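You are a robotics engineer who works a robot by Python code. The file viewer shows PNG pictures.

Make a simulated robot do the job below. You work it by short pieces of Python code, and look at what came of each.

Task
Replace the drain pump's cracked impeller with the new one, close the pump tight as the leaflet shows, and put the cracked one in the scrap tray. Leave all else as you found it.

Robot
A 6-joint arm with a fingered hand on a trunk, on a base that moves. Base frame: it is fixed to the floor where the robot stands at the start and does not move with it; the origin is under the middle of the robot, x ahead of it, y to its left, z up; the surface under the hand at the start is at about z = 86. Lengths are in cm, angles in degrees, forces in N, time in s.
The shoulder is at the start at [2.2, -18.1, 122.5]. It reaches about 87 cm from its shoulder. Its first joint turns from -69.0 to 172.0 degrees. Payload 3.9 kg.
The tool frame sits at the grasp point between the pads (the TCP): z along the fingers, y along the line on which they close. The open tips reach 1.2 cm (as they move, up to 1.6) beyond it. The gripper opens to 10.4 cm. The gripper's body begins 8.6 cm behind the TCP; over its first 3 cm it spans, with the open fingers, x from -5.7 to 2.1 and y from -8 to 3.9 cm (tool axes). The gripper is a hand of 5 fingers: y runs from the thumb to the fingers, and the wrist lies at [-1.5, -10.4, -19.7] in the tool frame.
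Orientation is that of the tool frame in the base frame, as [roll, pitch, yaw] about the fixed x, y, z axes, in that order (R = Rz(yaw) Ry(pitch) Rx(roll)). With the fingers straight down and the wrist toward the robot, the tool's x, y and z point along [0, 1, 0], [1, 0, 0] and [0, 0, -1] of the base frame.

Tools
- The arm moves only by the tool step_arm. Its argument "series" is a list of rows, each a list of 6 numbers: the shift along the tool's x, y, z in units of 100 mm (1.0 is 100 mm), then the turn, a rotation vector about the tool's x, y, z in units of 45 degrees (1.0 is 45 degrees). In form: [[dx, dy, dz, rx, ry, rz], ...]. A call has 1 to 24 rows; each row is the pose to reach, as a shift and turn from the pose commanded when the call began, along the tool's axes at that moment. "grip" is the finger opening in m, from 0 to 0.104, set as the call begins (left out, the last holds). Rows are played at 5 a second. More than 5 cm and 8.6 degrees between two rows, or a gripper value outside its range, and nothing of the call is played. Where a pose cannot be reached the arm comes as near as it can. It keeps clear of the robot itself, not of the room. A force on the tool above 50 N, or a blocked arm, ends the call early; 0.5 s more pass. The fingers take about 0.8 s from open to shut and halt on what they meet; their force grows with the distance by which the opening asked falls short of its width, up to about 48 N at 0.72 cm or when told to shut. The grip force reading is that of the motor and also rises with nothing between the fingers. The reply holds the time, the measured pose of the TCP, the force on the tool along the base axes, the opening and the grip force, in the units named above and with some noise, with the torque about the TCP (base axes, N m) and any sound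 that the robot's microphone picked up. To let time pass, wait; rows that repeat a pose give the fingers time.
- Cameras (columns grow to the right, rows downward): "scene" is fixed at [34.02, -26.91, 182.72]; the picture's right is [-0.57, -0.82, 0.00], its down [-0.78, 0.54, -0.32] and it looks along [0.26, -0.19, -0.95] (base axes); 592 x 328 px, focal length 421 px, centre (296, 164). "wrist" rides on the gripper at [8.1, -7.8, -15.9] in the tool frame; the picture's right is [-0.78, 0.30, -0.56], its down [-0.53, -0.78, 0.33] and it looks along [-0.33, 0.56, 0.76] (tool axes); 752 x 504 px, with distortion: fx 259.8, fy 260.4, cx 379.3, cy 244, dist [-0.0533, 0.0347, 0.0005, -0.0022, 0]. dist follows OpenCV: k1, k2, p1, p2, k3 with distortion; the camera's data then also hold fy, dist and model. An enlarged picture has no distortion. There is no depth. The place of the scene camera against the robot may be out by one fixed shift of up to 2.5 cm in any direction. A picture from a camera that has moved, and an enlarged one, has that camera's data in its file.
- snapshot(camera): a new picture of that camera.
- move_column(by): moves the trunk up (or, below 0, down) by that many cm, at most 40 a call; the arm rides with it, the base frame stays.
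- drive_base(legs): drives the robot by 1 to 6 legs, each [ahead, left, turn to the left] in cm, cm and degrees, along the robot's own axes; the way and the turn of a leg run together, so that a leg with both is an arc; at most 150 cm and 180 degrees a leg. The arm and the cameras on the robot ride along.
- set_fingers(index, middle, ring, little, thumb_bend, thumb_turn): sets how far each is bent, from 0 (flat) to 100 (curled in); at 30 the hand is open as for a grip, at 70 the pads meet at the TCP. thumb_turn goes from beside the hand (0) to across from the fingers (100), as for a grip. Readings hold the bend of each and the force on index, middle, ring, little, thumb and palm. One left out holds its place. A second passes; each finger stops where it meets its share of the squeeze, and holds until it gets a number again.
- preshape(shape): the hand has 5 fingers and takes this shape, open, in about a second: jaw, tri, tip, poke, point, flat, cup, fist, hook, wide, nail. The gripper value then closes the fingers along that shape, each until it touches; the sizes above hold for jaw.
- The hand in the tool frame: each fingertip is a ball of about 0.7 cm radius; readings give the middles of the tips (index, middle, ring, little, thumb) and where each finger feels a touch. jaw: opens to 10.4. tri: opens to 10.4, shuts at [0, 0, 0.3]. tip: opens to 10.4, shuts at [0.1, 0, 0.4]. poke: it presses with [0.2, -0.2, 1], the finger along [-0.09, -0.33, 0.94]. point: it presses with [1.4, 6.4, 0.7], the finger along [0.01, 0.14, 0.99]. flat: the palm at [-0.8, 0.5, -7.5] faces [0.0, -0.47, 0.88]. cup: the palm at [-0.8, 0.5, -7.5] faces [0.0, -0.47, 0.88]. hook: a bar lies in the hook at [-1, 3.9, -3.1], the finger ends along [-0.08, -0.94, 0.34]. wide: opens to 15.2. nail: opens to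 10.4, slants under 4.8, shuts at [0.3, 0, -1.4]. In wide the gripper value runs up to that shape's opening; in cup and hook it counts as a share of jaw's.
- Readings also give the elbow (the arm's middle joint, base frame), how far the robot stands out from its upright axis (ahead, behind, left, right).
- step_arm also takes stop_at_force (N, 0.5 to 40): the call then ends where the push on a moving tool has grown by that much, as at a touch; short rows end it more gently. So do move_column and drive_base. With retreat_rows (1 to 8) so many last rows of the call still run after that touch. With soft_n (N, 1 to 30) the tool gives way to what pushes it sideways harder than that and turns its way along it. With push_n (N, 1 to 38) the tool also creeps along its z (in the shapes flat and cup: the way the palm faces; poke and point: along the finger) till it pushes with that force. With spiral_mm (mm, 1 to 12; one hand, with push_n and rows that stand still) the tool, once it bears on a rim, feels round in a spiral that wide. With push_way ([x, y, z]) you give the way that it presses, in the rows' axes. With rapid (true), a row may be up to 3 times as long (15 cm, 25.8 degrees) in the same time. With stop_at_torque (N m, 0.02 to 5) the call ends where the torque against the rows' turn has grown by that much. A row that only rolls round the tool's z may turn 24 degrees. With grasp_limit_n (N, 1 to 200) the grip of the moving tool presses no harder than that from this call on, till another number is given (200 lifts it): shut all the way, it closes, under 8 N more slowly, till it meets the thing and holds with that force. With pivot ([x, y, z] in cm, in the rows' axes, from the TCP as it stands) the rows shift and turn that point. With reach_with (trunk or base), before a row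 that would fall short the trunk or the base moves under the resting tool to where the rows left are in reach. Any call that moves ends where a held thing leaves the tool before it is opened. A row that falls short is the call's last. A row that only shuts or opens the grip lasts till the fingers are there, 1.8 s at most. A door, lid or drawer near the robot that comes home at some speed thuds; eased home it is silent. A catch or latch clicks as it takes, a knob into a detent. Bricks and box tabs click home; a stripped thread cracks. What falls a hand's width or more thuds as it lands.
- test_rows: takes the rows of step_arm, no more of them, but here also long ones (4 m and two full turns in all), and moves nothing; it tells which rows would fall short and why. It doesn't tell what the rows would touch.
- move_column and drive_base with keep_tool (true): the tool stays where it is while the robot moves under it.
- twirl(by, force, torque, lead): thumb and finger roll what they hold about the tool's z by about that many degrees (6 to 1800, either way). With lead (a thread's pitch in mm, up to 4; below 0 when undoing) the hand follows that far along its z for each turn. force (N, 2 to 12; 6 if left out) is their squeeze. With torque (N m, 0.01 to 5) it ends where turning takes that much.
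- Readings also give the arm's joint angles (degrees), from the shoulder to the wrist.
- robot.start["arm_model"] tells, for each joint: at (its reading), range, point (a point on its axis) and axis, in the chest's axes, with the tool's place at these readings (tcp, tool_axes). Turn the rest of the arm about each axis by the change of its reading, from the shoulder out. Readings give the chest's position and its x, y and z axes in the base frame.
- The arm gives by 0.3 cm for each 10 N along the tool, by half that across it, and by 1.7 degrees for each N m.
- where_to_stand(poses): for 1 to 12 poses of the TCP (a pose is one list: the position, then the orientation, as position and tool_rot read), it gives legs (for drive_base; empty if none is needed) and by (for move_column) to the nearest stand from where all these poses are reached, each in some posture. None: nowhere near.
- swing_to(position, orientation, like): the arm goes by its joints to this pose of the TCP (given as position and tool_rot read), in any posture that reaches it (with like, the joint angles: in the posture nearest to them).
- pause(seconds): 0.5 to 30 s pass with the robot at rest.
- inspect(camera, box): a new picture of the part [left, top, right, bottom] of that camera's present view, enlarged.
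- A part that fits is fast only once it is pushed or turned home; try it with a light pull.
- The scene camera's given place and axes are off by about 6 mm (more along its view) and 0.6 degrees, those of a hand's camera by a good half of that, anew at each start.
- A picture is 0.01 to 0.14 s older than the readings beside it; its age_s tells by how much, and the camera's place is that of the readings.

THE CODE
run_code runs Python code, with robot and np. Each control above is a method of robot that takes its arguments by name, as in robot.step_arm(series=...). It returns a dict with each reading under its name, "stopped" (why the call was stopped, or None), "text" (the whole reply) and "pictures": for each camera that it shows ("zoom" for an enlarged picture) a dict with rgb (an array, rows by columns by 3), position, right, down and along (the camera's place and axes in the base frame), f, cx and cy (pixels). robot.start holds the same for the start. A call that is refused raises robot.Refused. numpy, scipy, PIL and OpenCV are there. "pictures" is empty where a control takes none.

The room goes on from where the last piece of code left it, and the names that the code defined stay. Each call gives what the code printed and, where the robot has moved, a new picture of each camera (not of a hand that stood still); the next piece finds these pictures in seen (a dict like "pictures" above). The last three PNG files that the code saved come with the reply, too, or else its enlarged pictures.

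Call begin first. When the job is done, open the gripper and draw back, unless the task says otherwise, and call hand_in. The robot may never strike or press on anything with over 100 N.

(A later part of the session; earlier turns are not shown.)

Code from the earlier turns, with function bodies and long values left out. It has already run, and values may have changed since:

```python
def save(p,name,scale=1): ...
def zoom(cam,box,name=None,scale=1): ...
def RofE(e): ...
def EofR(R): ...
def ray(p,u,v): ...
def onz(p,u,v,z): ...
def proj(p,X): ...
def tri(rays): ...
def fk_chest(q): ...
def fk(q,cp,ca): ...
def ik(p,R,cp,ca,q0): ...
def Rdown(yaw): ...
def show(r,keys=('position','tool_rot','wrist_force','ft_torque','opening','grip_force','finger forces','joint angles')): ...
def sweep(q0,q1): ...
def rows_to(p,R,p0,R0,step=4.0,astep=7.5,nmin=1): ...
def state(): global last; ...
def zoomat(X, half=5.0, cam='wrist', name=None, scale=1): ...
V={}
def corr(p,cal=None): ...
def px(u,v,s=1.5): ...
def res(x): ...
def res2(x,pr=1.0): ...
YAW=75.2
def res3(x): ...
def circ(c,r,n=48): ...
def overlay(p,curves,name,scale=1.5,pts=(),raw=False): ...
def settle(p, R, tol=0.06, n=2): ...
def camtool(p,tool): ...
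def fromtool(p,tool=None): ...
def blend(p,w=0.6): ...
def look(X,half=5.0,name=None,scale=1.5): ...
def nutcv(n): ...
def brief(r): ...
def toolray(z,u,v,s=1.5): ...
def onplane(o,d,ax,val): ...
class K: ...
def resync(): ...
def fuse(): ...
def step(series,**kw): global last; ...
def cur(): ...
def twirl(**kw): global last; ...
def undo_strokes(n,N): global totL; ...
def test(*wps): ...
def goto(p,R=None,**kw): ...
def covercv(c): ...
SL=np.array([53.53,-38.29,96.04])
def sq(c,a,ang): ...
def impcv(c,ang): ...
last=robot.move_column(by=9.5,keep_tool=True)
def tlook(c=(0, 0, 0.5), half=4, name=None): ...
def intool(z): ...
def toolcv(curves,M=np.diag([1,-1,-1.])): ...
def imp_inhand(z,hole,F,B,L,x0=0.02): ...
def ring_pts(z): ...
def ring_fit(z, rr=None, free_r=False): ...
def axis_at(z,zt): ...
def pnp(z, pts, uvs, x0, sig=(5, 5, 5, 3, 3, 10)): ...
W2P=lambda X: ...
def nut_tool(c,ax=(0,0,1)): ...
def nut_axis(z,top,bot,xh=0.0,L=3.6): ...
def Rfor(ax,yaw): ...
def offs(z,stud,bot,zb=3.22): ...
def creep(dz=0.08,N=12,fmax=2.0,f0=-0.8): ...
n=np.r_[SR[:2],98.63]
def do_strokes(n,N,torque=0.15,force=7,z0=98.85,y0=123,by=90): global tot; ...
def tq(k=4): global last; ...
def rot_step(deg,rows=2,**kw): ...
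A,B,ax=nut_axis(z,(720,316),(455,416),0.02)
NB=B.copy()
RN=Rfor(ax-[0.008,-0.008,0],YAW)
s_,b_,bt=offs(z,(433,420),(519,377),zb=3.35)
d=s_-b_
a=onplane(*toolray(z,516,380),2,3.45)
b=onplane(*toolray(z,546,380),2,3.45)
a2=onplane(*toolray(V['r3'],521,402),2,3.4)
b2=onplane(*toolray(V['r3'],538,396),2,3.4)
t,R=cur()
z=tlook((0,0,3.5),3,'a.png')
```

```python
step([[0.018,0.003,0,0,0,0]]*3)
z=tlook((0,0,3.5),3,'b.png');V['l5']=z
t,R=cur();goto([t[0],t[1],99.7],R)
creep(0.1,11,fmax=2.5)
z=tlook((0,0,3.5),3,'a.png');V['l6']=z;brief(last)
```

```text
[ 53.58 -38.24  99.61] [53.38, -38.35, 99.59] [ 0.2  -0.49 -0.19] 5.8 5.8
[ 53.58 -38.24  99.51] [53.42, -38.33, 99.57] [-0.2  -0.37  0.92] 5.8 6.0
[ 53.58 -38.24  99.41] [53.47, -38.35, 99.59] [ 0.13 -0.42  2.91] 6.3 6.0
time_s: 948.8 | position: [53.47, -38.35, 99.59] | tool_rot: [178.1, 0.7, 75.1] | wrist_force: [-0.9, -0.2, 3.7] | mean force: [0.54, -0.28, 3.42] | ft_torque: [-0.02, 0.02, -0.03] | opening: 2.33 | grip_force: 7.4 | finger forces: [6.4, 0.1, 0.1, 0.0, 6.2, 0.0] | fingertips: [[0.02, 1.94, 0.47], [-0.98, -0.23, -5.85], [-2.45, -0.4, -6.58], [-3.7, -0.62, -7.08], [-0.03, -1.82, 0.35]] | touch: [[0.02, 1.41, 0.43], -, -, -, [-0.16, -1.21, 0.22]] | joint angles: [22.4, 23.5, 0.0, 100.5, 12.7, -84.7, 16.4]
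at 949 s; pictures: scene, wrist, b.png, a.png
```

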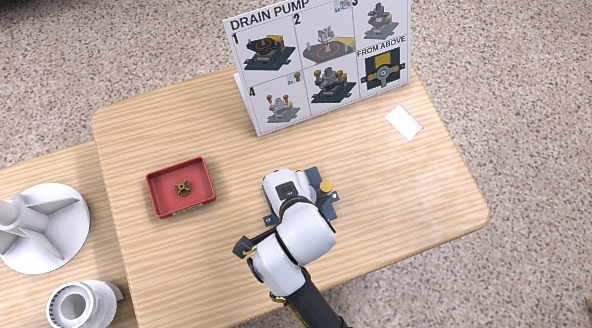

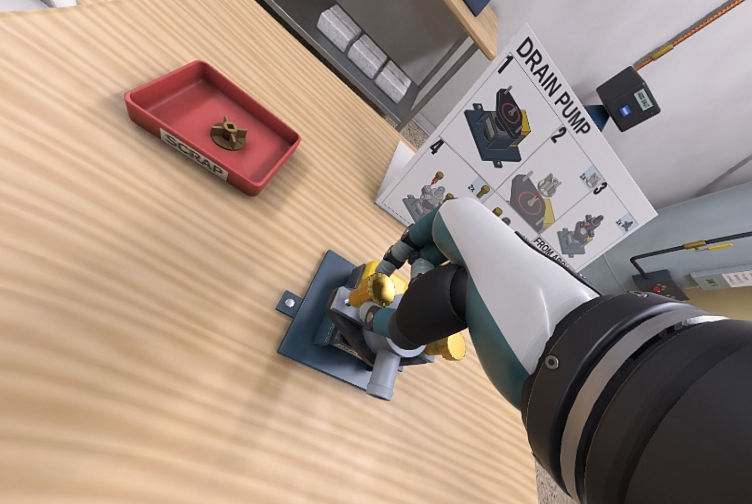

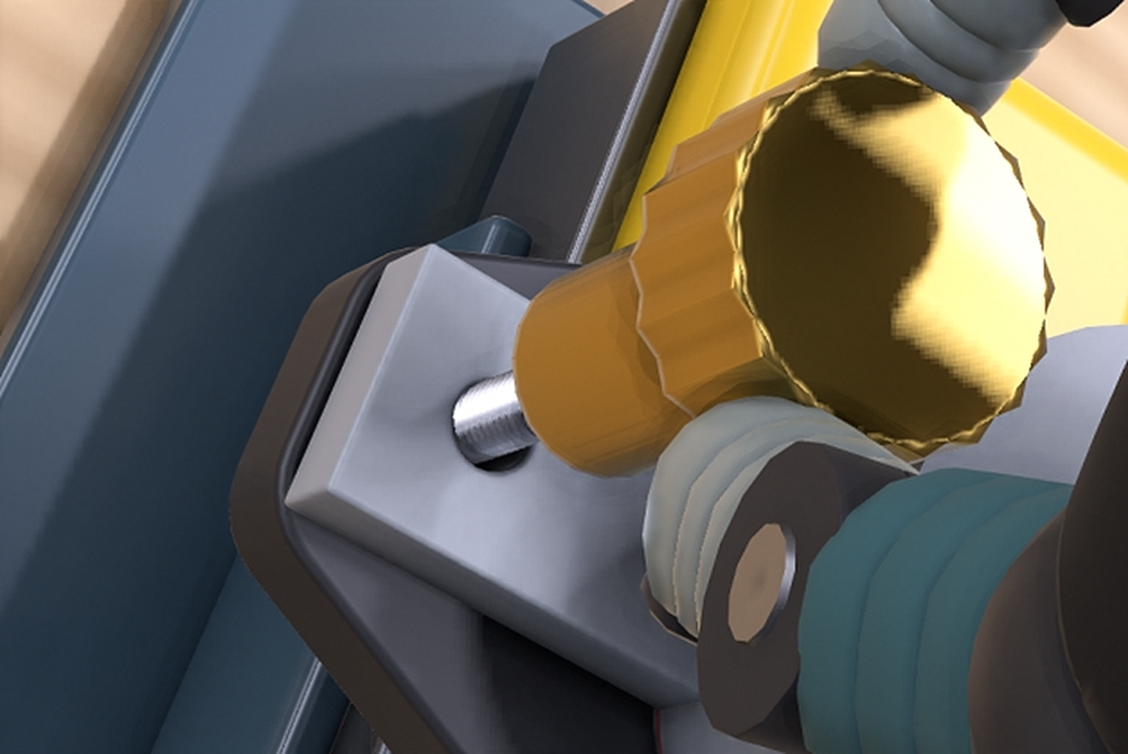

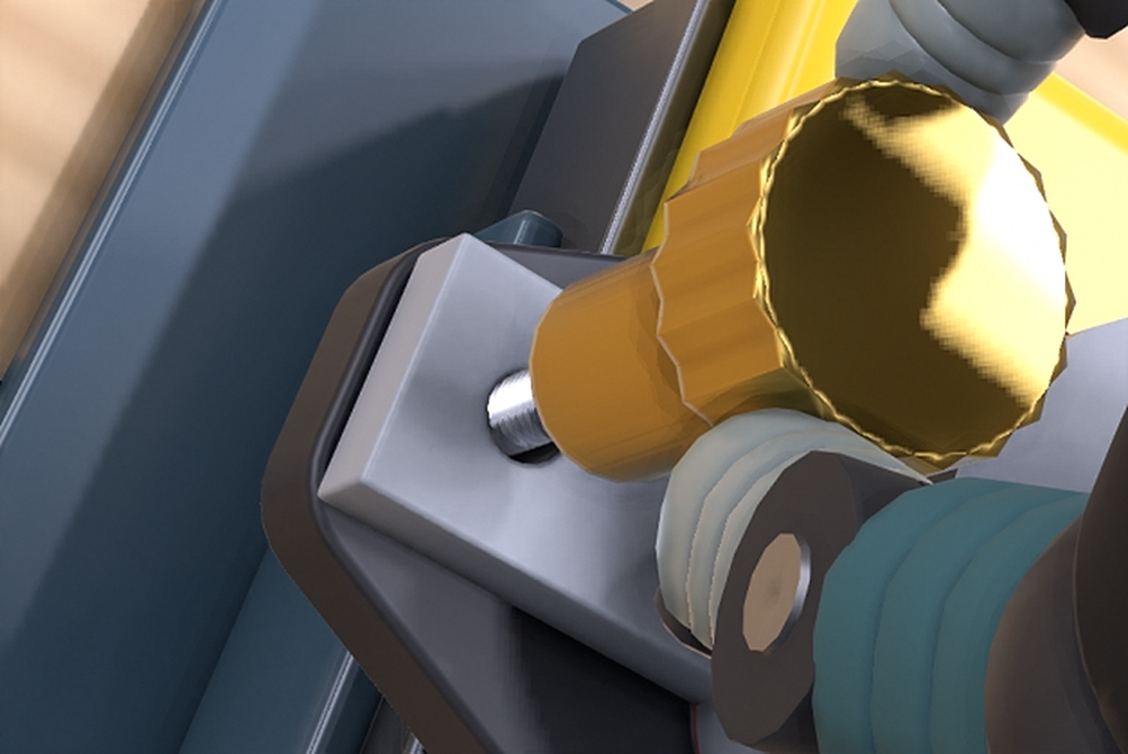

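```python
t,R=cur();goto([t[0],t[1],99.8],R)
step([[0.016,-0.011,0,0,0,0]]*3)
t,R=cur();goto([t[0],t[1],99.65],R)
creep(0.1,11,fmax=2.5)
z=tlook((0,0,3.5),3,'a.png');V['l7']=z;brief(last)
```

```text
[ 53.51 -38.06  99.55] [53.44, -38.04, 99.63] [ 0.06 -0.11 -0.84] 5.6 5.7
[ 53.51 -38.06  99.45] [53.44, -38.08, 99.43] [ 0.04  0.14 -0.68] 5.6 5.7
[ 53.51 -38.06  99.35] [53.42, -38.17, 99.49] [ 0.19 -0.22 -0.93] 5.6 5.6
[ 53.51 -38.06  99.25] [53.53, -38.1, 99.41] [-0.27 -0.15 -0.89] 6.3 6.2
[ 53.51 -38.06  99.15] [53.47, -37.97, 99.14] [-0.15  0.02 -0.71] 6.2 6.1
[ 53.51 -38.06  99.05] [53.55, -38.11, 99.15] [-0.45 -0.15 -0.65] 6.2 6.3
[ 53.51 -38.06  98.95] [53.55, -38.1, 98.97] [-0.23 -0.08 -0.72] 5.5 5.8
[ 53.51 -38.06  98.85] [53.5, -38.09, 98.83] [-1.2   0.17 -1.25] 4.9 6.4
[ 53.51 -38.06  98.75] [53.51, -38.07, 98.79] [-1.63 -0.17  0.59] 5.4 6.5
[ 53.51 -38.06  98.65] [53.42, -38.04, 98.68] [-1.54 -0.45  2.39] 5.9 7.0
time_s: 962.4 | position: [53.42, -38.04, 98.68] | tool_rot: [178.2, 0.7, 75.1] | wrist_force: [-1.2, -0.7, 1.9] | mean force: [-1.33, -0.83, 2.67] | ft_torque: [-0.03, 0.0, 0.01] | opening: 2.37 | grip_force: 6.7 | finger forces: [5.9, 0.0, 0.0, 0.0, 7.0, 0.0] | fingertips: [[-0.02, 1.77, 0.34], [-0.98, -0.23, -5.85], [-2.45, -0.4, -6.58], [-3.7, -0.62, -7.08], [-0.12, -1.89, 0.34]] | touch: [[0.02, 1.29, 0.41], -, -, -, [-0.05, -1.32, 0.34]] | joint angles: [21.9, 22.8, 0.0, 99.8, 12.0, -83.7, 16.2]
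at 962 s; pictures: scene, wrist, a.png
```

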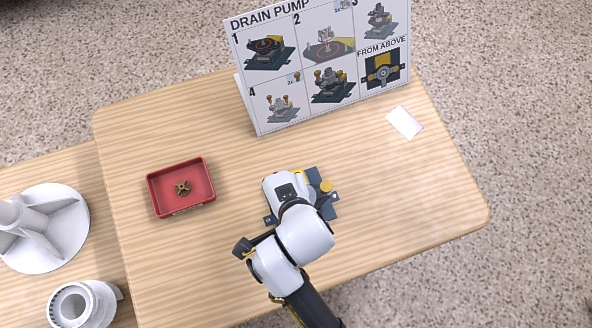

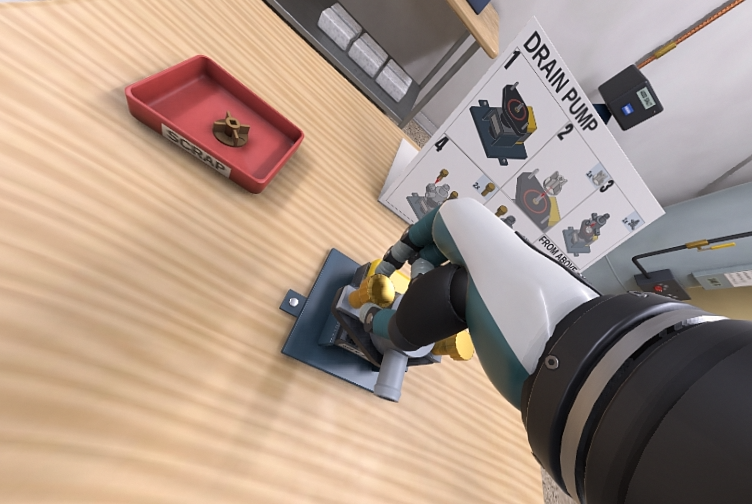

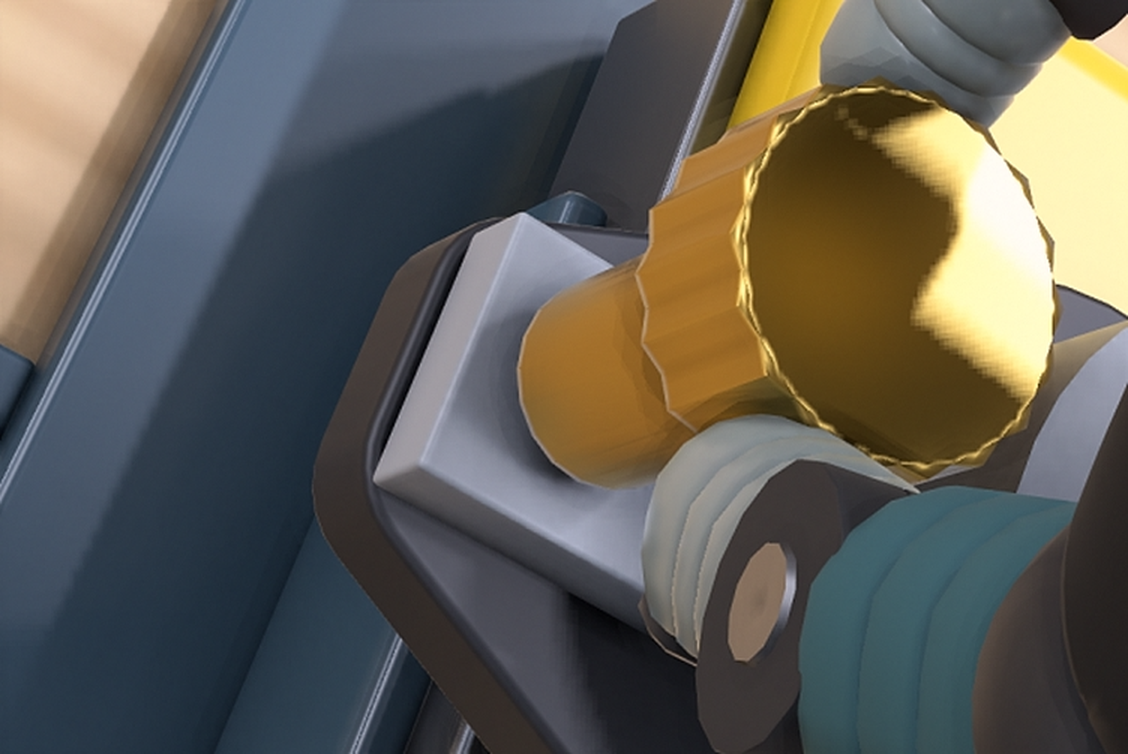

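```python
t,R=cur();goto(t+[-0.06,-0.03,0.05],R)
r=step([[0]*6]*5,grip=0.038)
nl=np.r_[SL[:2],98.63]
goto(np.r_[nl[:2],98.85],YAW)
z=look(cur()[0]-[0,0,1.5],4.5);overlay(z,nutcv(nl+[0,0,0.5]),'a.png');V['l8']=z
r=twirl(by=720,force=7,lead=1.2,torque=0.12);brief(r);totl=r['fingers rolled']
step([[0]*6]*1,grip=0.038);goto(np.r_[nl[:2],98.85],YAW)
z=look(cur()[0]-[0,0,1.5],4.5);overlay(z,nutcv(nl),'b.png');V['l9']=z
```

```text
time_s: 1004.7 | position: [53.58, -38.38, 98.5] | tool_rot: [-179.9, 0.1, 75.0] | wrist_force: [0.3, -0.5, 0.0] | mean force: [0.51, -0.26, -0.03] | ft_torque: [-0.04, 0.0, -0.01] | opening: 2.93 | grip_force: 0.0 | finger forces: [0.0, 0.1, 0.0, 0.1, 0.1, 0.1] | fingertips: [[0.84, 1.96, 0.44], [-0.78, -0.29, -5.11], [-2.52, -0.59, -5.78], [-3.64, -0.71, -6.51], [-0.78, -2.32, 0.27]] | joint angles: [23.1, 23.4, 0.0, 98.3, 13.8, -85.0, 16.0] | fingers rolled: 717.0 | strokes: 18
at 1007 s; pictures: scene, wrist, a.png, b.png
```

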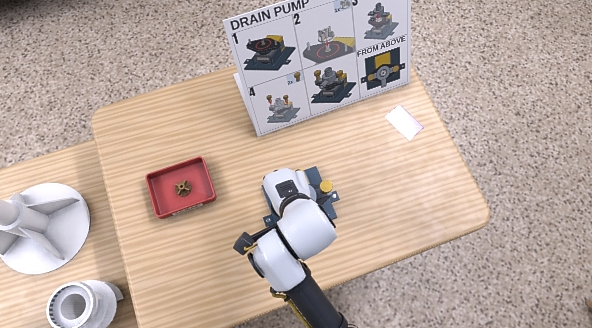

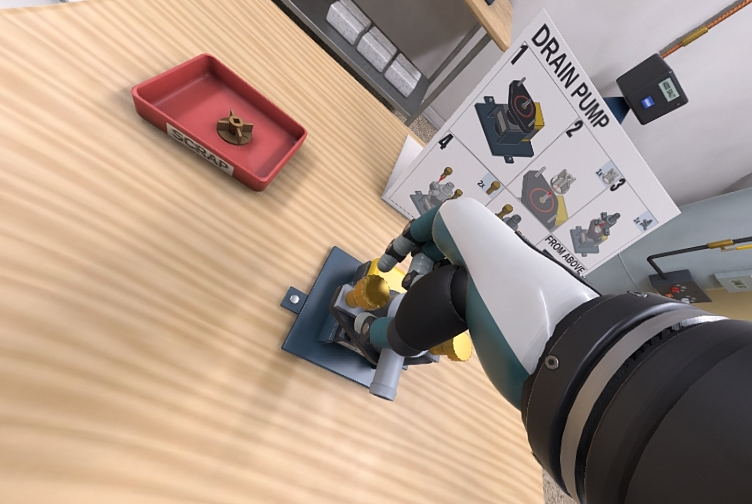

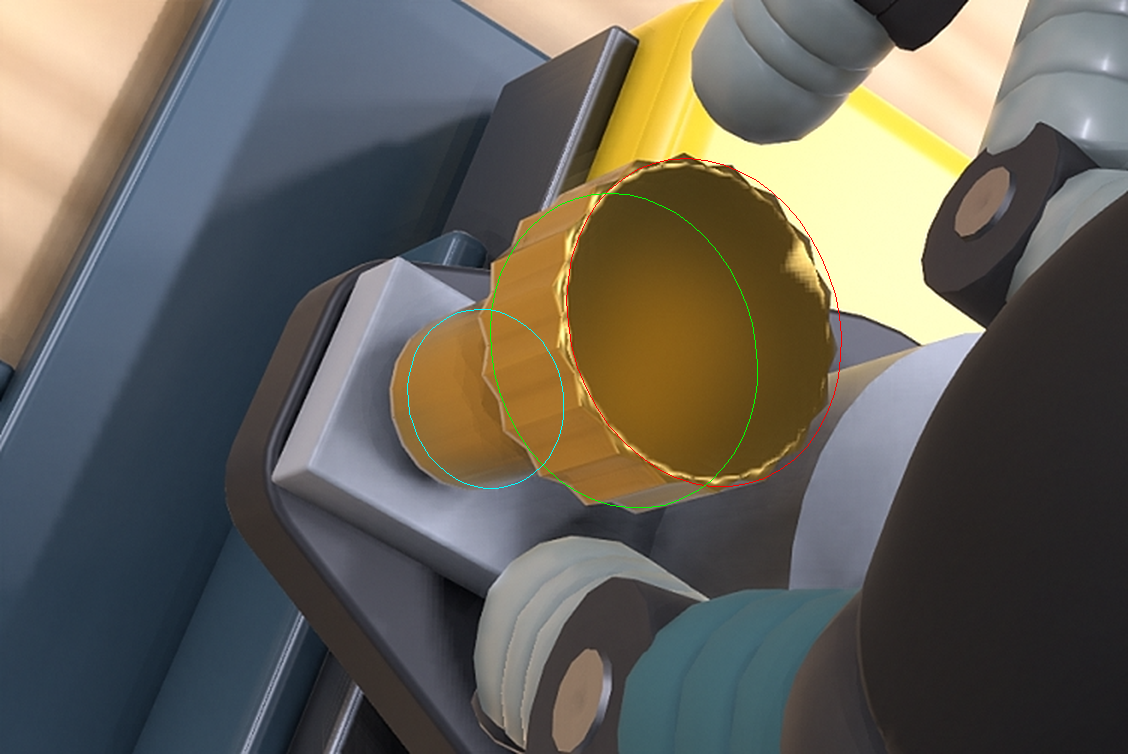

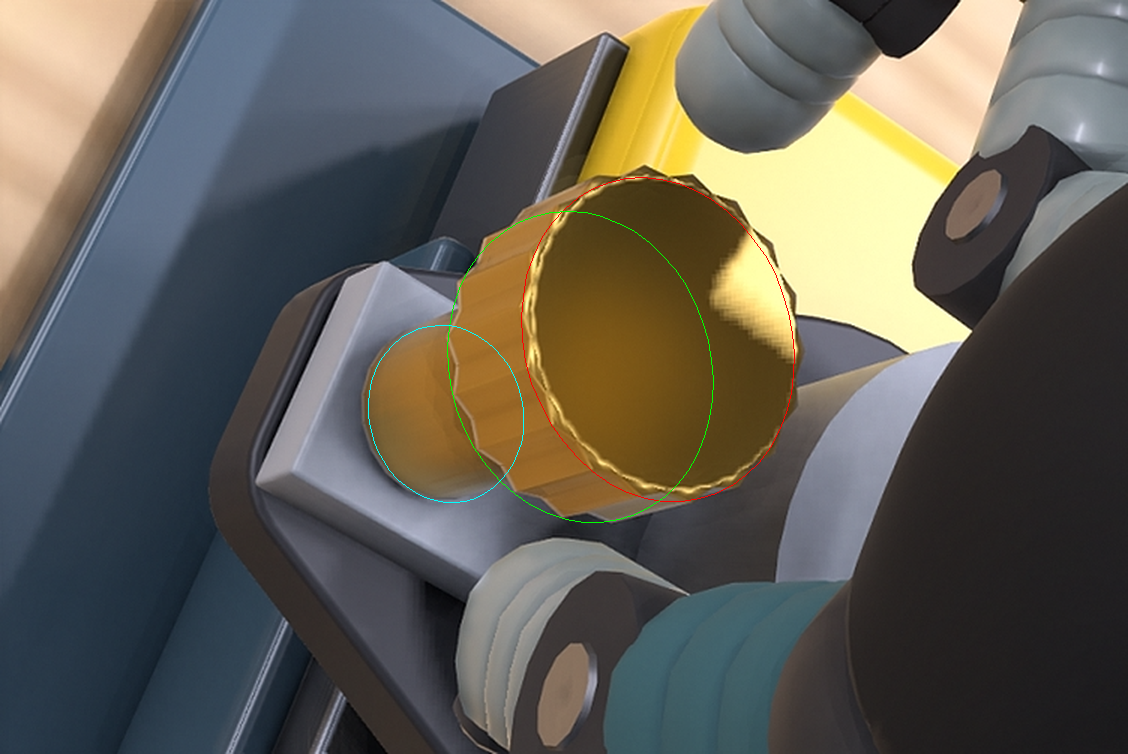

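```python
def wstroke(n,zt,y0=118,ang=80,F=10,tqs=0.12,per=4):
    step([[0]*6]*2,grip=0.038)
    goto(np.r_[n[:2],zt],y0,astep=8)
    r=step([[0]*6]*7,grip=0.0,grasp_limit_n=F)
    T0=tq(2);k=int(ang/per)
    r=step([[0,0,0.012*ang/360*(i+1)/k,0,0,per*(i+1)/45] for i in range(k)],stop_at_torque=tqs)
    st=r['stopped'];T=tq(3)
    print('yaw',last['tool_rot'][2],'T0',T0,'T',T,'F',last['mean force'],'grip',last['grip_force'],last['fingertips'][0],last['fingertips'][4],st,[l for l in r['text'].split('\n') if 'sound' in l.lower()])
    return st,y0-last['tool_rot'][2]
for i in range(8):
    st,a=wstroke(nl,98.45);totl+=a
    if st:break
print(totl)
step([[0]*6]*4,grip=0.038);goto(np.r_[nl[:2],98.85],YAW)
z=look(cur()[0]-[0,0,1.5],4.5);overlay(z,nutcv(nl),'b.png');V['l10']=z
```

```text
yaw 37.8 T0 [ 0.02 -0.03  0.01] T [-0.   -0.01  0.05] F [-2.33, -1.91, 0.04] grip 9.6 [-0.05, 1.71, 0.32] [0.07, -1.88, 0.26] None []
yaw 38.3 T0 [0.03 0.01 0.03] T [ 0.   -0.01  0.04] F [-2.18, -1.03, 0.32] grip 10.1 [0.04, 1.62, 0.43] [-0.11, -2.02, 0.27] None []
yaw 38.3 T0 [ 0.02  0.   -0.03] T [-0.02 -0.02  0.  ] F [1.35, -1.41, -0.42] grip 4.4 [-0.02, 1.65, 0.41] [0.11, -1.93, 0.34] None []
yaw 38.0 T0 [ 0.01 -0.01  0.04] T [-0.04 -0.02  0.04] F [-1.0, -2.79, 0.3] grip 10.0 [0.03, 1.65, 0.45] [0.17, -1.89, 0.31] None []
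yaw 38.0 T0 [ 0.01 -0.04  0.01] T [-0.   -0.01  0.01] F [-2.27, -0.99, 0.04] grip 10.1 [0.08, 1.68, 0.34] [0.11, -1.92, 0.3] None []
yaw 38.0 T0 [ 0.01 -0.01  0.02] T [-0.03  0.04  0.01] F [-1.59, -1.83, -0.12] grip 10.2 [0.03, 1.58, 0.38] [-0.06, -1.87, 0.23] None []
yaw 38.4 T0 [ 0.03 -0.01  0.  ] T [ 0.   -0.    0.07] F [0.39, -1.39, -0.11] grip 10.0 [0.0, 1.63, 0.42] [0.16, -1.87, 0.29] None []
yaw 93.7 T0 [-0.01  0.01 -0.01] T [-0.02 -0.02  0.13] F [1.3, -3.26, -0.48] grip 9.6 [-0.03, 1.73, 0.44] [-0.12, -1.88, 0.29] stopped in row 7: the torque grew by the amount asked; the commanded pose is now the measured one []
1300.5
at 1118 s; pictures: scene, wrist, b.png
```

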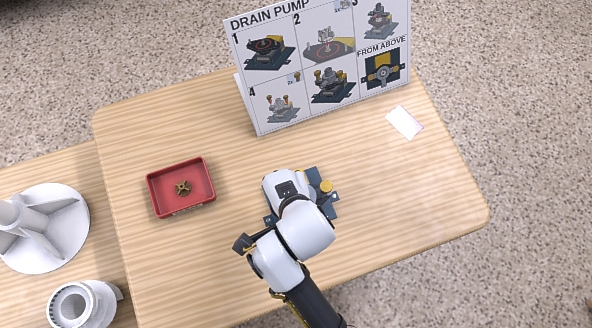

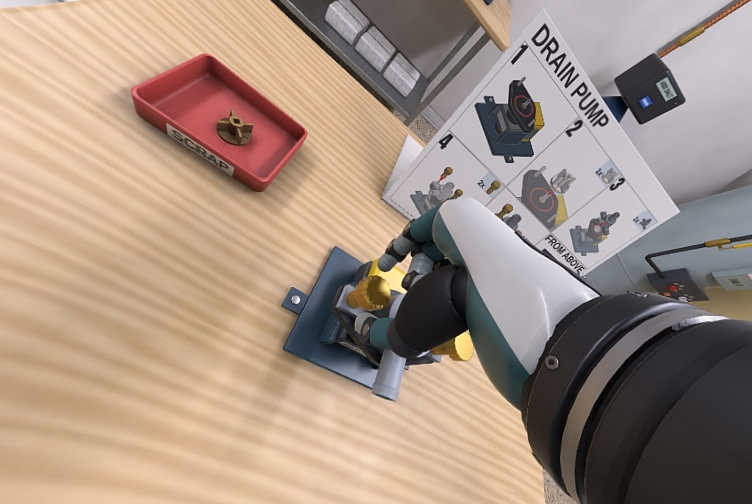

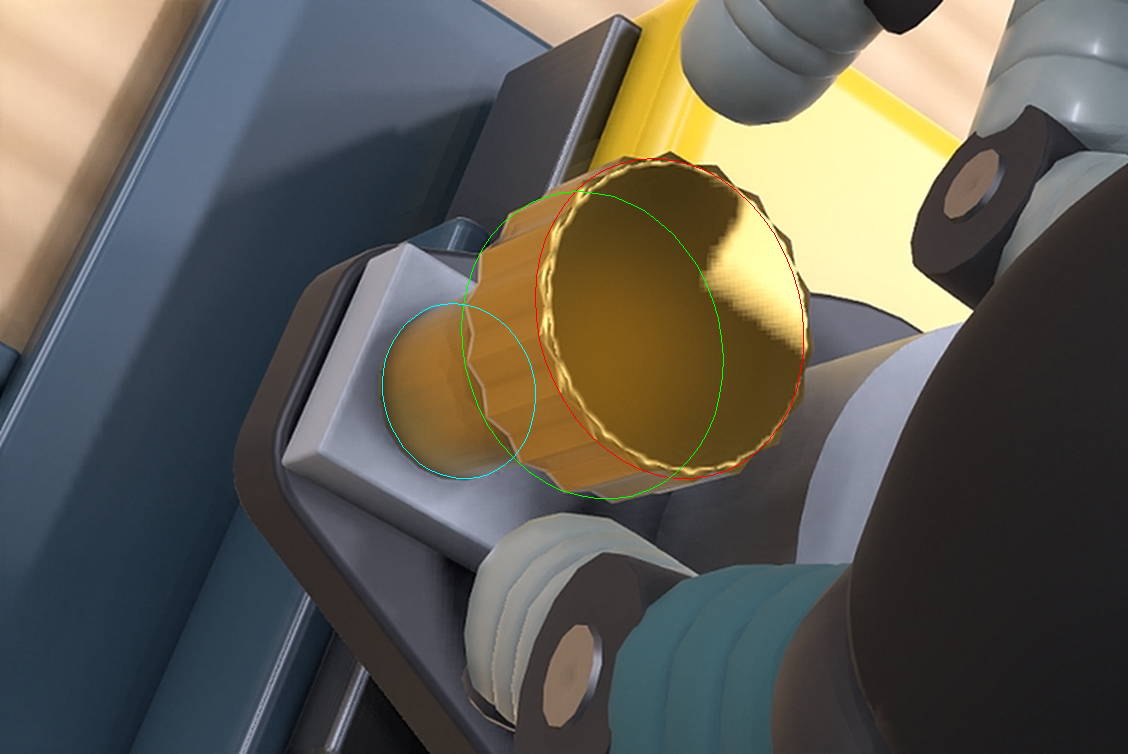

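```python
goto(np.r_[nl[:2],105],YAW,step_cm=2)
goto(np.r_[n[:2],105],YAW)
last=robot.preshape(shape='tri');print(last['fingertips'])
for g in (0.04,0.026):
    r=step([[0]*6]*5,grip=g);print(r['opening'],r['fingertips'])
r=step([[0]*6]*3,grip=0.042)
z=tlook((0,0,0),7,'a.png')
```

```text
[[0.8, 5.78, 0.26], [-0.84, 5.58, 0.38], [-2.54, -0.65, -5.5], [-3.7, -0.78, -6.23], [0.03, -5.84, 0.26]]
4.04 [[0.84, 2.77, 0.3], [-0.86, 2.78, 0.49], [-2.47, -0.66, -5.56], [-3.63, -0.74, -6.24], [-0.06, -2.84, 0.27]]
2.73 [[0.88, 1.97, 0.41], [-1.01, 2.0, 0.45], [-2.47, -0.66, -5.56], [-3.63, -0.74, -6.24], [0.01, -2.12, 0.33]]
at 1128 s; pictures: scene, wrist, a.png
```

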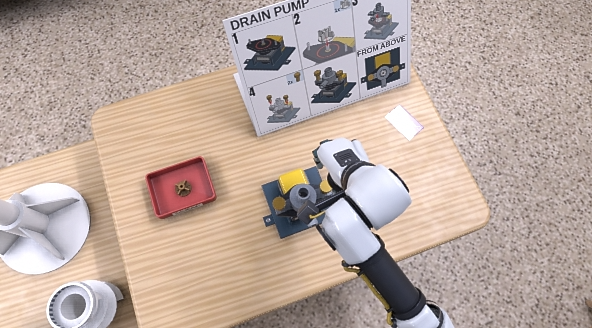

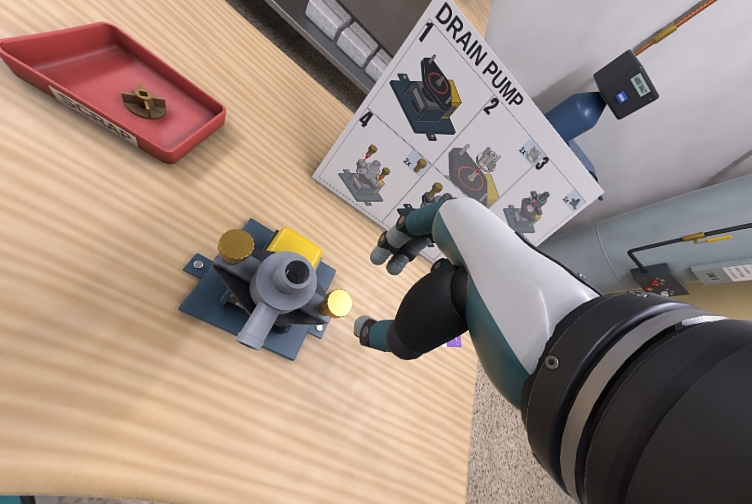

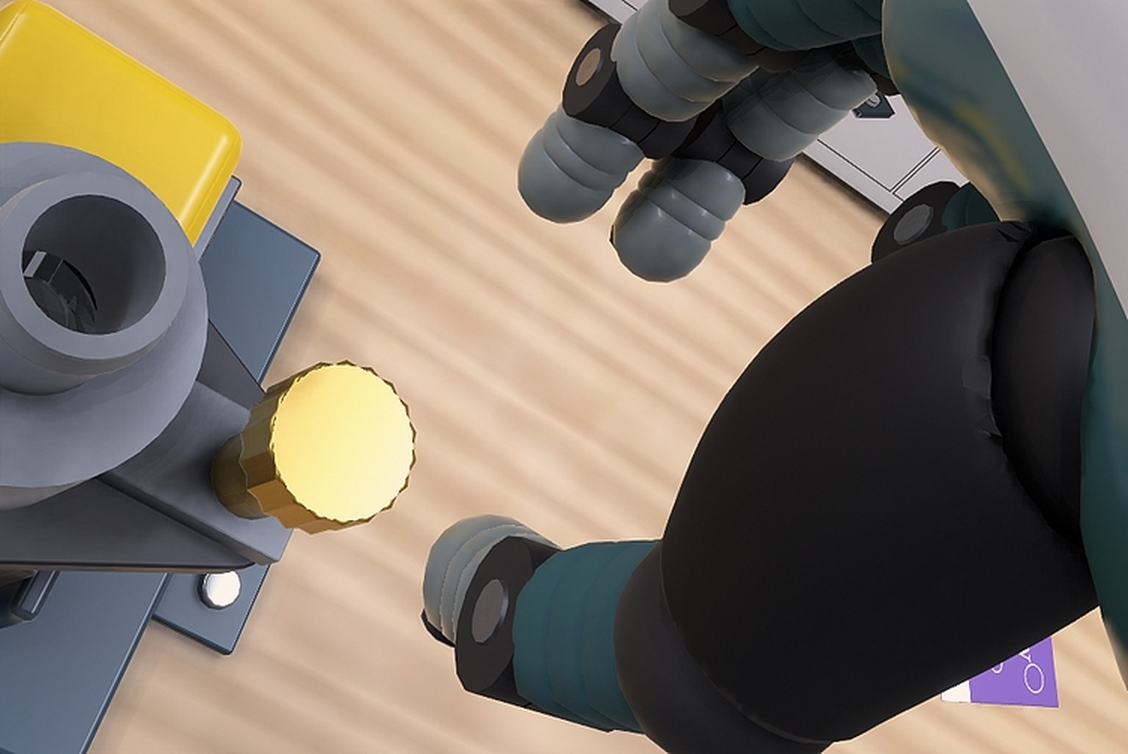

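```python
def tighten(n,y0=100,F=20,tmax=0.3,N=12,deg=4):
    goto(np.r_[n[:2],102],y0);goto(np.r_[n[:2],98.4],y0,step_cm=0.8,stop_at_force=4)
    za=look(n,3,'a.png')
    r=step([[0]*6]*9,grip=0.0,grasp_limit_n=F);brief(r);print(tq())
    for i in range(N):
        r=rot_step(deg);snd=[l for l in r['text'].split('\n') if 'sound' in l.lower() or 'crack' in l]
        T=tq(3);print(round(last['tool_rot'][2],1),T,last['mean force'],last['grip_force'],np.array(last['fingertips'])[[0,1,4],:2].ravel(),snd)
        if abs(T[2])>tmax or np.linalg.norm(last['mean force'])>12 or snd: break
    r=step([[0]*6]*5,grip=0.042)
    goto(np.r_[n[:2],98.4],y0)
    zb=look(n,3,'b.png');return za,zb
V['tR0'],V['tR1']=tighten(n)
```

```text
time_s: 1134.3 | position: [50.77, -48.23, 98.24] | tool_rot: [179.8, 0.0, 100.1] | wrist_force: [-0.7, -1.1, -0.1] | mean force: [0.04, -0.32, 0.0] | ft_torque: [0.0, -0.01, -0.01] | opening: 1.83 | grip_force: 14.0 | finger forces: [6.1, 7.2, 0.1, 0.0, 13.1, 0.0] | fingertips: [[0.85, 1.45, 0.33], [-0.76, 1.56, 0.44], [-2.42, -0.44, -6.52], [-3.57, -0.55, -6.97], [-0.13, -1.96, 0.28]] | touch: [[0.58, 1.07, 0.41], [-0.53, 1.07, 0.32], -, -, [0.0, -1.28, 0.29]] | joint angles: [19.1, 47.8, 0.0, 89.5, 54.0, -71.8, -10.5]
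[-0.    0.02  0.  ]
96.1 [-0.02 -0.01  0.07] [-1.21, 1.24, -0.18] 20.4 [ 0.99  1.49 -0.76  1.56 -0.01 -1.81] []
92.1 [-0.02 -0.    0.2 ] [-2.0, -0.54, -0.15] 19.8 [ 0.98  1.29 -0.76  1.56 -0.14 -1.77] []
88.2 [-0.01 -0.    0.22] [-1.67, -2.05, -0.06] 20.3 [ 0.92  1.4  -0.76  1.56 -0.04 -1.84] []
84.2 [-0.01 -0.04  0.23] [-1.29, -1.77, -0.07] 20.0 [ 0.87  1.46 -0.76  1.56 -0.04 -1.84] []
80.5 [-0.   -0.03  0.24] [-1.65, -1.56, -0.12] 20.8 [ 0.87  1.46 -0.76  1.56 -0.04 -1.84] []
76.1 [-0.03 -0.02  0.26] [-2.03, -3.13, 0.28] 20.4 [ 0.87  1.46 -0.76  1.56 -0.04 -1.84] []
72.5 [-0.02 -0.02  0.26] [-2.07, -3.01, 0.24] 19.8 [ 0.87  1.46 -0.76  1.56 -0.04 -1.84] []
68.4 [-0.02 -0.04  0.29] [-1.42, -1.59, 0.07] 20.3 [ 0.87  1.46 -0.76  1.56 -0.04 -1.84] []
64.3 [-0.03 -0.01  0.3 ] [-3.41, -0.24, 0.0] 20.2 [ 0.87  1.46 -0.76  1.56 -0.04 -1.84] []
at 1161 s; pictures: scene, wrist, a.png, b.png
```

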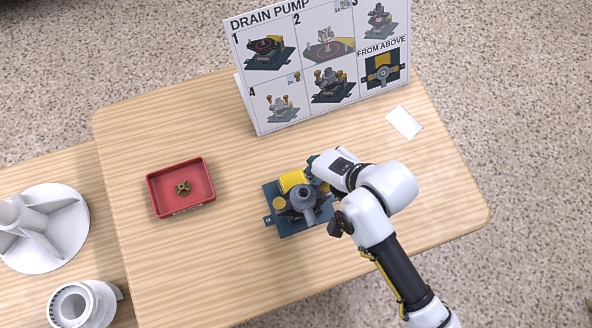

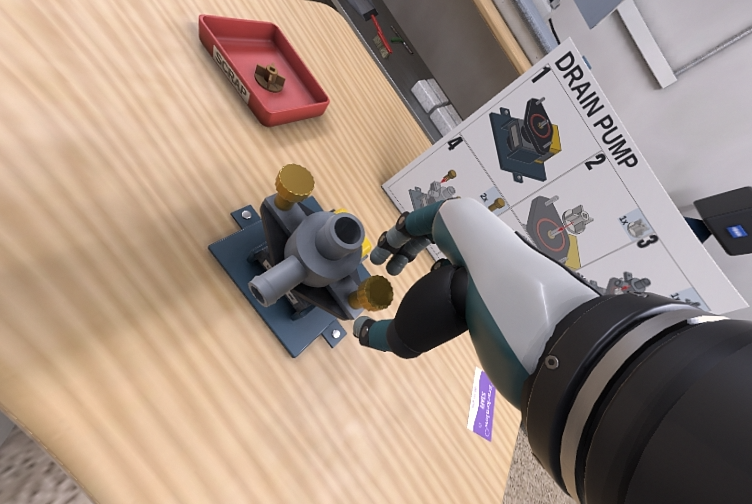

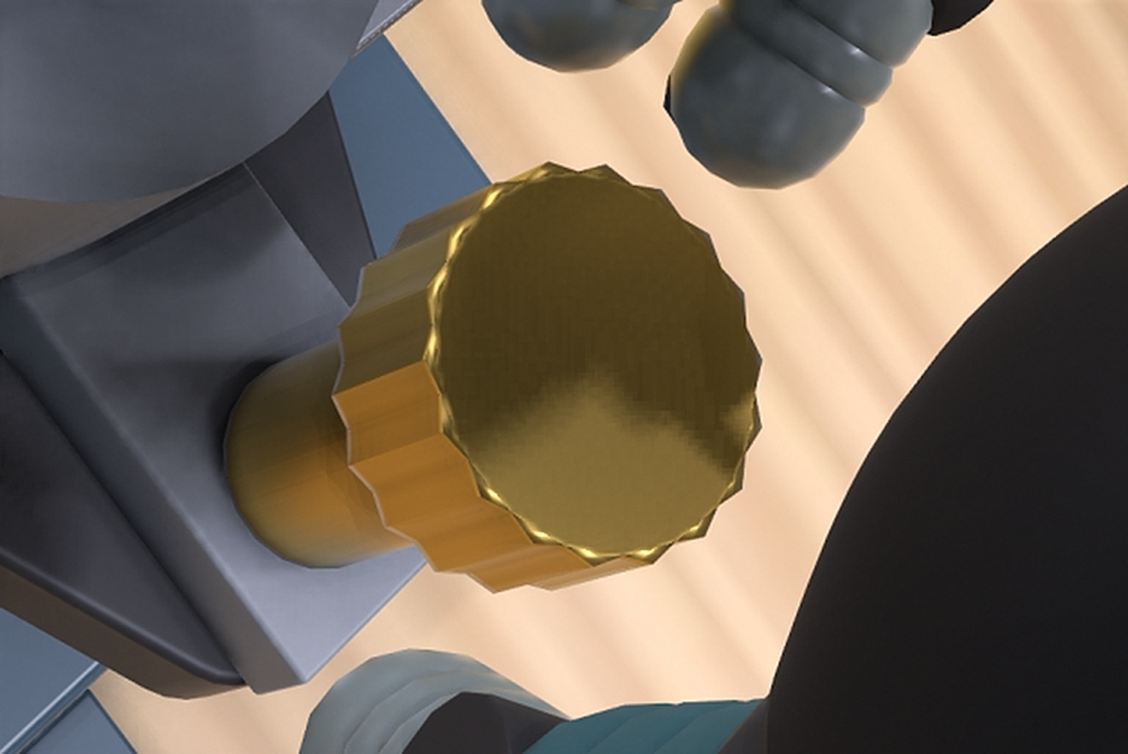

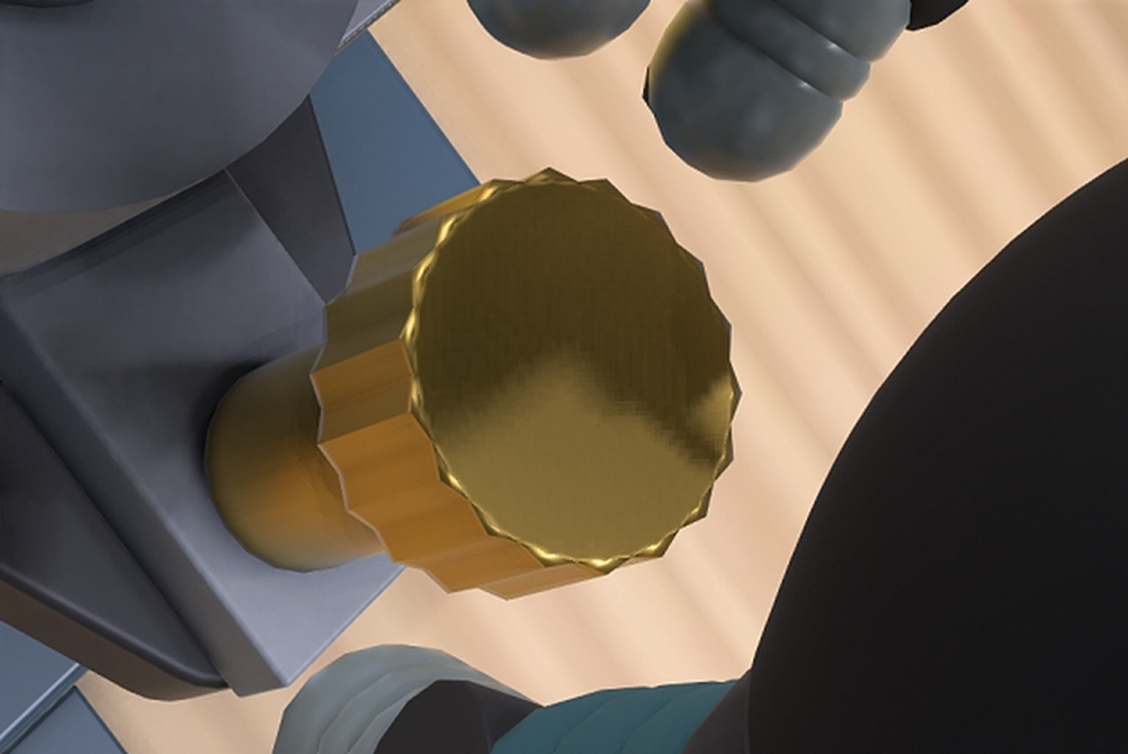

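```python
goto(np.r_[n[:2],104.5],100,step_cm=2);goto(np.r_[nl[:2],104.5],108)
V['tL0'],V['tL1']=tighten(nl,y0=108,N=16)
```

```text
time_s: 1170.2 | position: [53.5, -38.37, 98.43] | tool_rot: [-179.8, -0.1, 107.7] | wrist_force: [-1.6, -2.3, 0.4] | mean force: [-1.04, -0.86, -0.03] | ft_torque: [-0.01, 0.01, -0.03] | opening: 1.71 | grip_force: 19.4 | finger forces: [8.2, 7.8, 0.0, 0.0, 18.1, 0.1] | fingertips: [[0.92, 1.62, 0.41], [-1.01, 1.45, 0.41], [-2.53, -0.5, -6.58], [-3.65, -0.53, -7.03], [-0.04, -1.81, 0.23]] | touch: [[0.74, 1.21, 0.43], [-0.71, 1.04, 0.36], -, -, [-0.02, -1.46, 0.23]] | joint angles: [24.7, 32.8, 0.0, 94.2, 42.9, -82.1, -13.5]
[0.   0.02 0.01]
104.0 [0.   0.01 0.04] [-2.43, -0.88, -0.13] 20.2 [ 0.78  1.6  -0.99  1.23 -0.1  -1.8 ] []
99.8 [-0.   -0.01  0.1 ] [-1.89, -2.56, -0.07] 19.8 [ 0.86  1.52 -1.02  1.4  -0.22 -1.77] []
96.4 [ 0.   -0.02  0.15] [-1.8, -4.3, -0.2] 20.1 [ 0.83  1.57 -1.    1.35 -0.12 -1.76] []
92.2 [-0.   -0.03  0.14] [-3.22, -3.5, 0.14] 19.7 [ 0.83  1.57 -1.    1.35 -0.12 -1.76] []
88.2 [-0.02 -0.02  0.12] [-3.4, -3.86, -0.31] 20.0 [ 0.83  1.57 -0.86  1.38 -0.01 -1.86] []
84.2 [ 0.01 -0.03  0.18] [-2.85, -3.09, -0.13] 19.8 [ 0.83  1.57 -0.87  1.34 -0.05 -1.87] []
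80.2 [-0.01 -0.03  0.2 ] [-3.75, -3.03, -0.14] 21.0 [ 0.75  1.53 -0.87  1.34 -0.05 -1.87] []
76.2 [-0.03 -0.03  0.18] [-4.41, -5.39, 0.18] 20.3 [ 1.04  1.61 -0.87  1.34  0.02 -1.86] []
72.2 [-0.01  0.01  0.21] [-4.84, -5.18, -0.11] 19.9 [ 0.93  1.5  -0.87  1.34  0.02 -1.86] []
68.3 [-0.02  0.02  0.22] [-6.18, -5.86, 0.21] 20.0 [ 0.93  1.5  -0.87  1.34  0.02 -1.86] []
64.3 [-0.04  0.01  0.26] [-6.06, -6.22, -0.15] 20.2 [ 0.93  1.5  -0.87  1.34  0.02 -1.86] []
60.6 [-0.03  0.03  0.26] [-5.04, -4.63, 0.12] 19.5 [ 0.9   1.59 -0.87  1.34  0.02 -1.86] []
56.3 [-0.05  0.04  0.26] [-7.29, -5.19, 0.47] 20.4 [ 0.79  1.58 -0.87  1.34  0.02 -1.86] []
52.2 [-0.02  0.04  0.05] [-6.19, -2.08, -0.02] 20.0 [ 0.79  1.52 -0.92  1.45  0.45 -1.83] []
47.7 [-0.01  0.03 -0.05] [-4.36, 0.9, 0.29] 19.6 [ 0.91  1.55 -0.92  1.45  0.01 -1.82] []
43.8 [-0.01  0.01 -0.07] [-3.91, 2.47, -0.25] 19.6 [ 0.97  1.43 -0.93  1.54  0.   -1.86] []
at 1214 s; pictures: scene, wrist, a.png, b.png
```

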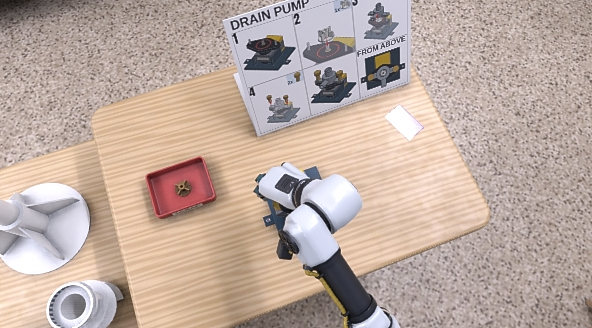

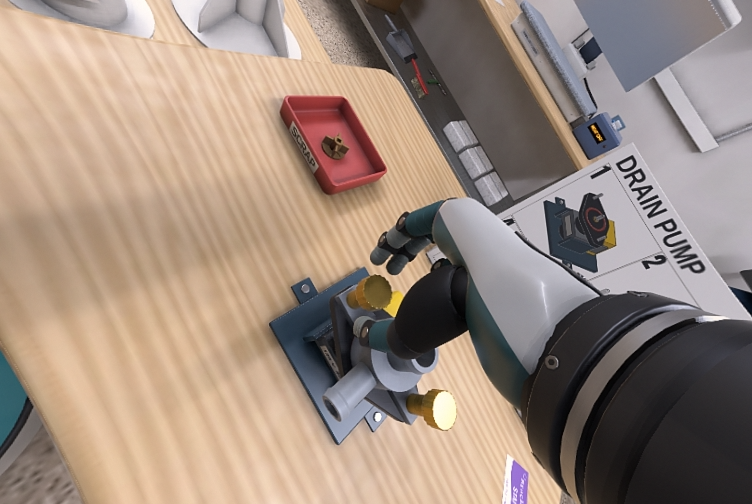

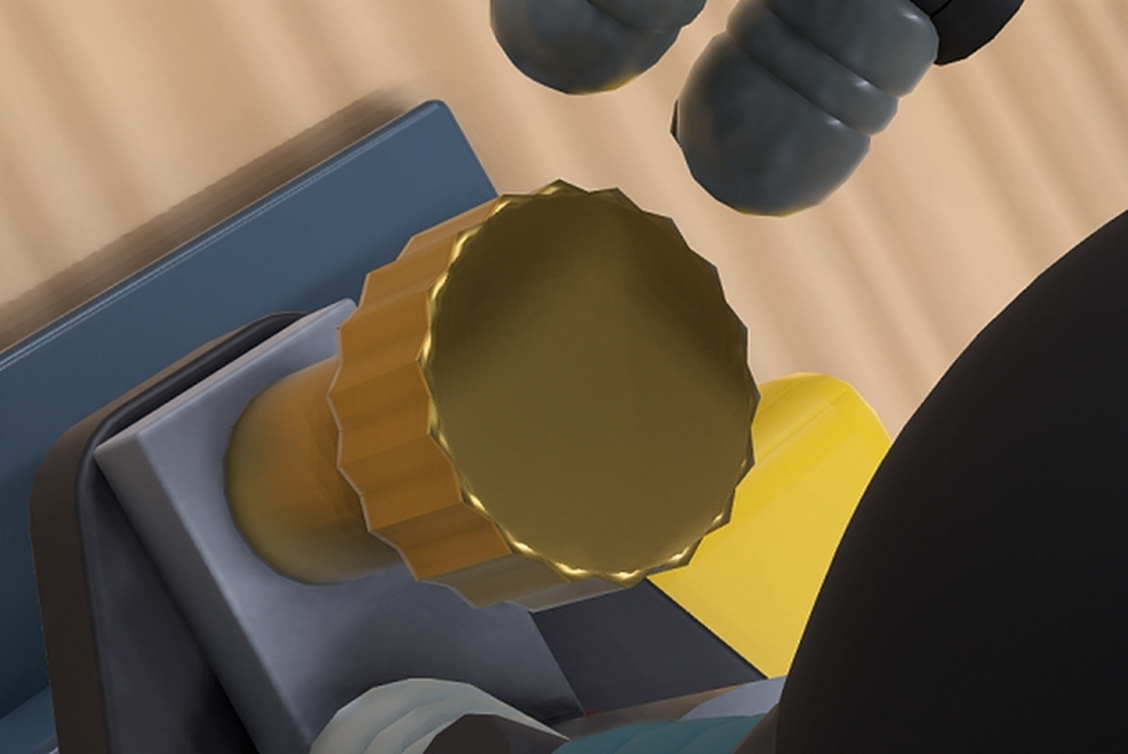

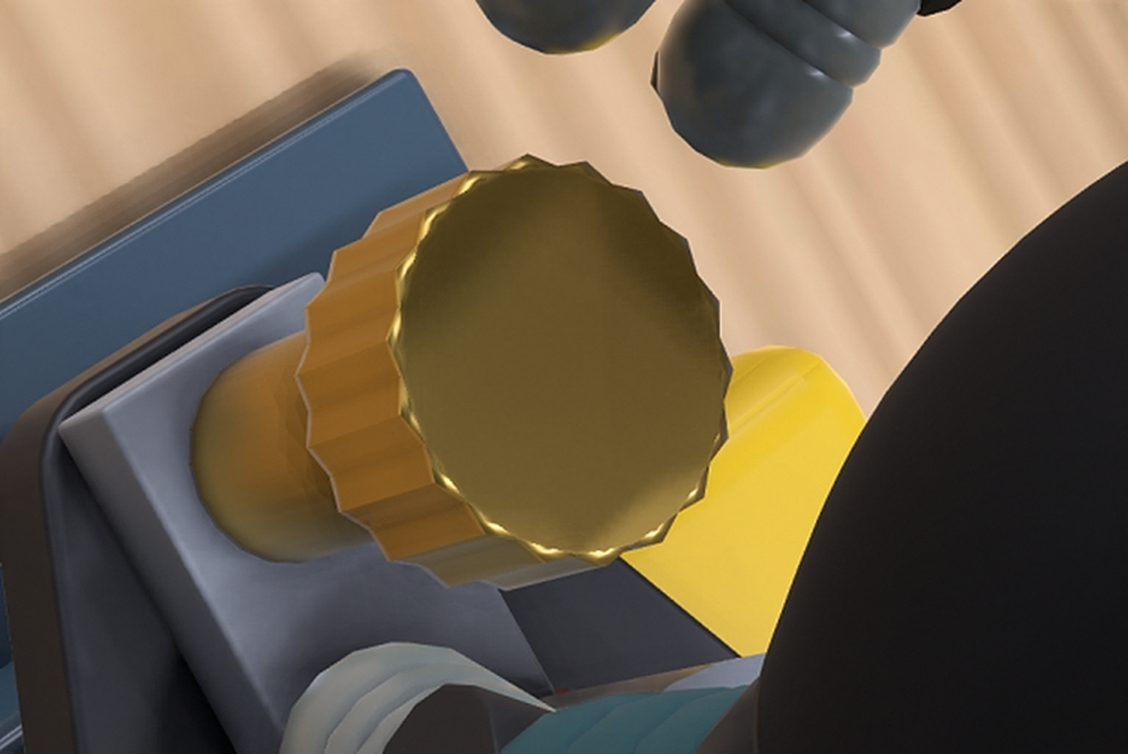

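```python
def odd(r):
    known=('time_s','position','tool_rot','wrist_force','mean force','ft_torque','opening','grip_force','shape','bend','finger','touch','joint','elbow','trunk','robot x','stands','chest')
    return [l for l in r['text'].split('\n') if not l.startswith(known)]
def tighten2(n,y0=100,F=22,tmax=0.3,N=10,deg=3):
    goto(np.r_[n[:2],98.4],y0)
    r=step([[0]*6]*10,grip=0.0,grasp_limit_n=F);print(odd(r),r['mean force'],r['grip_force'],tq())
    for i in range(N):
        f=np.array(last['mean force']);f[2]=0;t,R=cur()
        d=R.T@f*0.012 if np.linalg.norm(f)>1.5 else np.zeros(3)
        r=step([list(d/10*k)+[0,0,deg/45*k] for k in (0.5,1,1)]);o=odd(r)
        T=[]
        for j in range(3):
            r=state();T.append(r['ft_torque']);o+=odd(r)
        T=np.mean(T,0);print(round(last['tool_rot'][2],1),T,last['mean force'],last['grip_force'],np.array(last['fingertips'])[[0,1,4],:2].ravel(),o)
        if abs(T[2])>tmax or np.linalg.norm(last['mean force'])>12 or o: break
    r=step([[0]*6]*5,grip=0.042);print(odd(r))
tighten2(nl+[-0.04,-0.04,0],y0=95)
```

```text
[] [-0.28, -1.11, -0.05] 22.1 [-0.   -0.01 -0.06]
92.1 [ 0.   -0.01 -0.02] [-0.84, -2.34, -0.1] 21.9 [ 1.01  1.48 -0.73  1.35 -0.05 -1.95] []
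89.0 [-0.01 -0.05  0.07] [0.19, -3.19, 0.03] 22.0 [ 1.01  1.48 -0.73  1.35 -0.11 -1.9 ] []
86.3 [ 0.   -0.03  0.2 ] [-1.49, -1.47, 0.45] 21.7 [ 1.02  1.35 -0.73  1.35 -0.02 -1.86] []
83.4 [0.   0.   0.21] [-1.46, -0.75, -0.37] 22.1 [ 1.02  1.35 -0.73  1.35  0.49 -1.87] []
80.1 [-0.01 -0.02  0.17] [-0.2, 3.73, 0.12] 21.9 [ 1.11  1.46 -0.83  1.41  0.29 -1.88] []
77.4 [ 0.   -0.01  0.13] [-0.64, 2.64, -0.03] 22.0 [ 1.02  1.3  -0.83  1.41  0.24 -1.89] []
74.4 [-0.03 -0.05  0.17] [0.41, 4.29, 0.03] 22.0 [ 0.91  1.28 -0.9   1.32  0.03 -1.76] []
71.6 [-0.02 -0.04  0.22] [1.03, 2.94, 0.1] 22.3 [ 0.96  1.31 -0.8   1.54  0.06 -1.89] []
68.4 [-0.02 -0.02  0.26] [-0.81, 1.89, -0.19] 22.6 [ 0.96  1.31 -0.66  1.43  0.15 -1.91] []
65.5 [-0.04 -0.03  0.3 ] [2.44, 0.0, 0.04] 21.6 [ 0.96  1.31 -0.82  1.4   0.15 -1.91] []
[]
at 1245 s; pictures: scene, wrist
```

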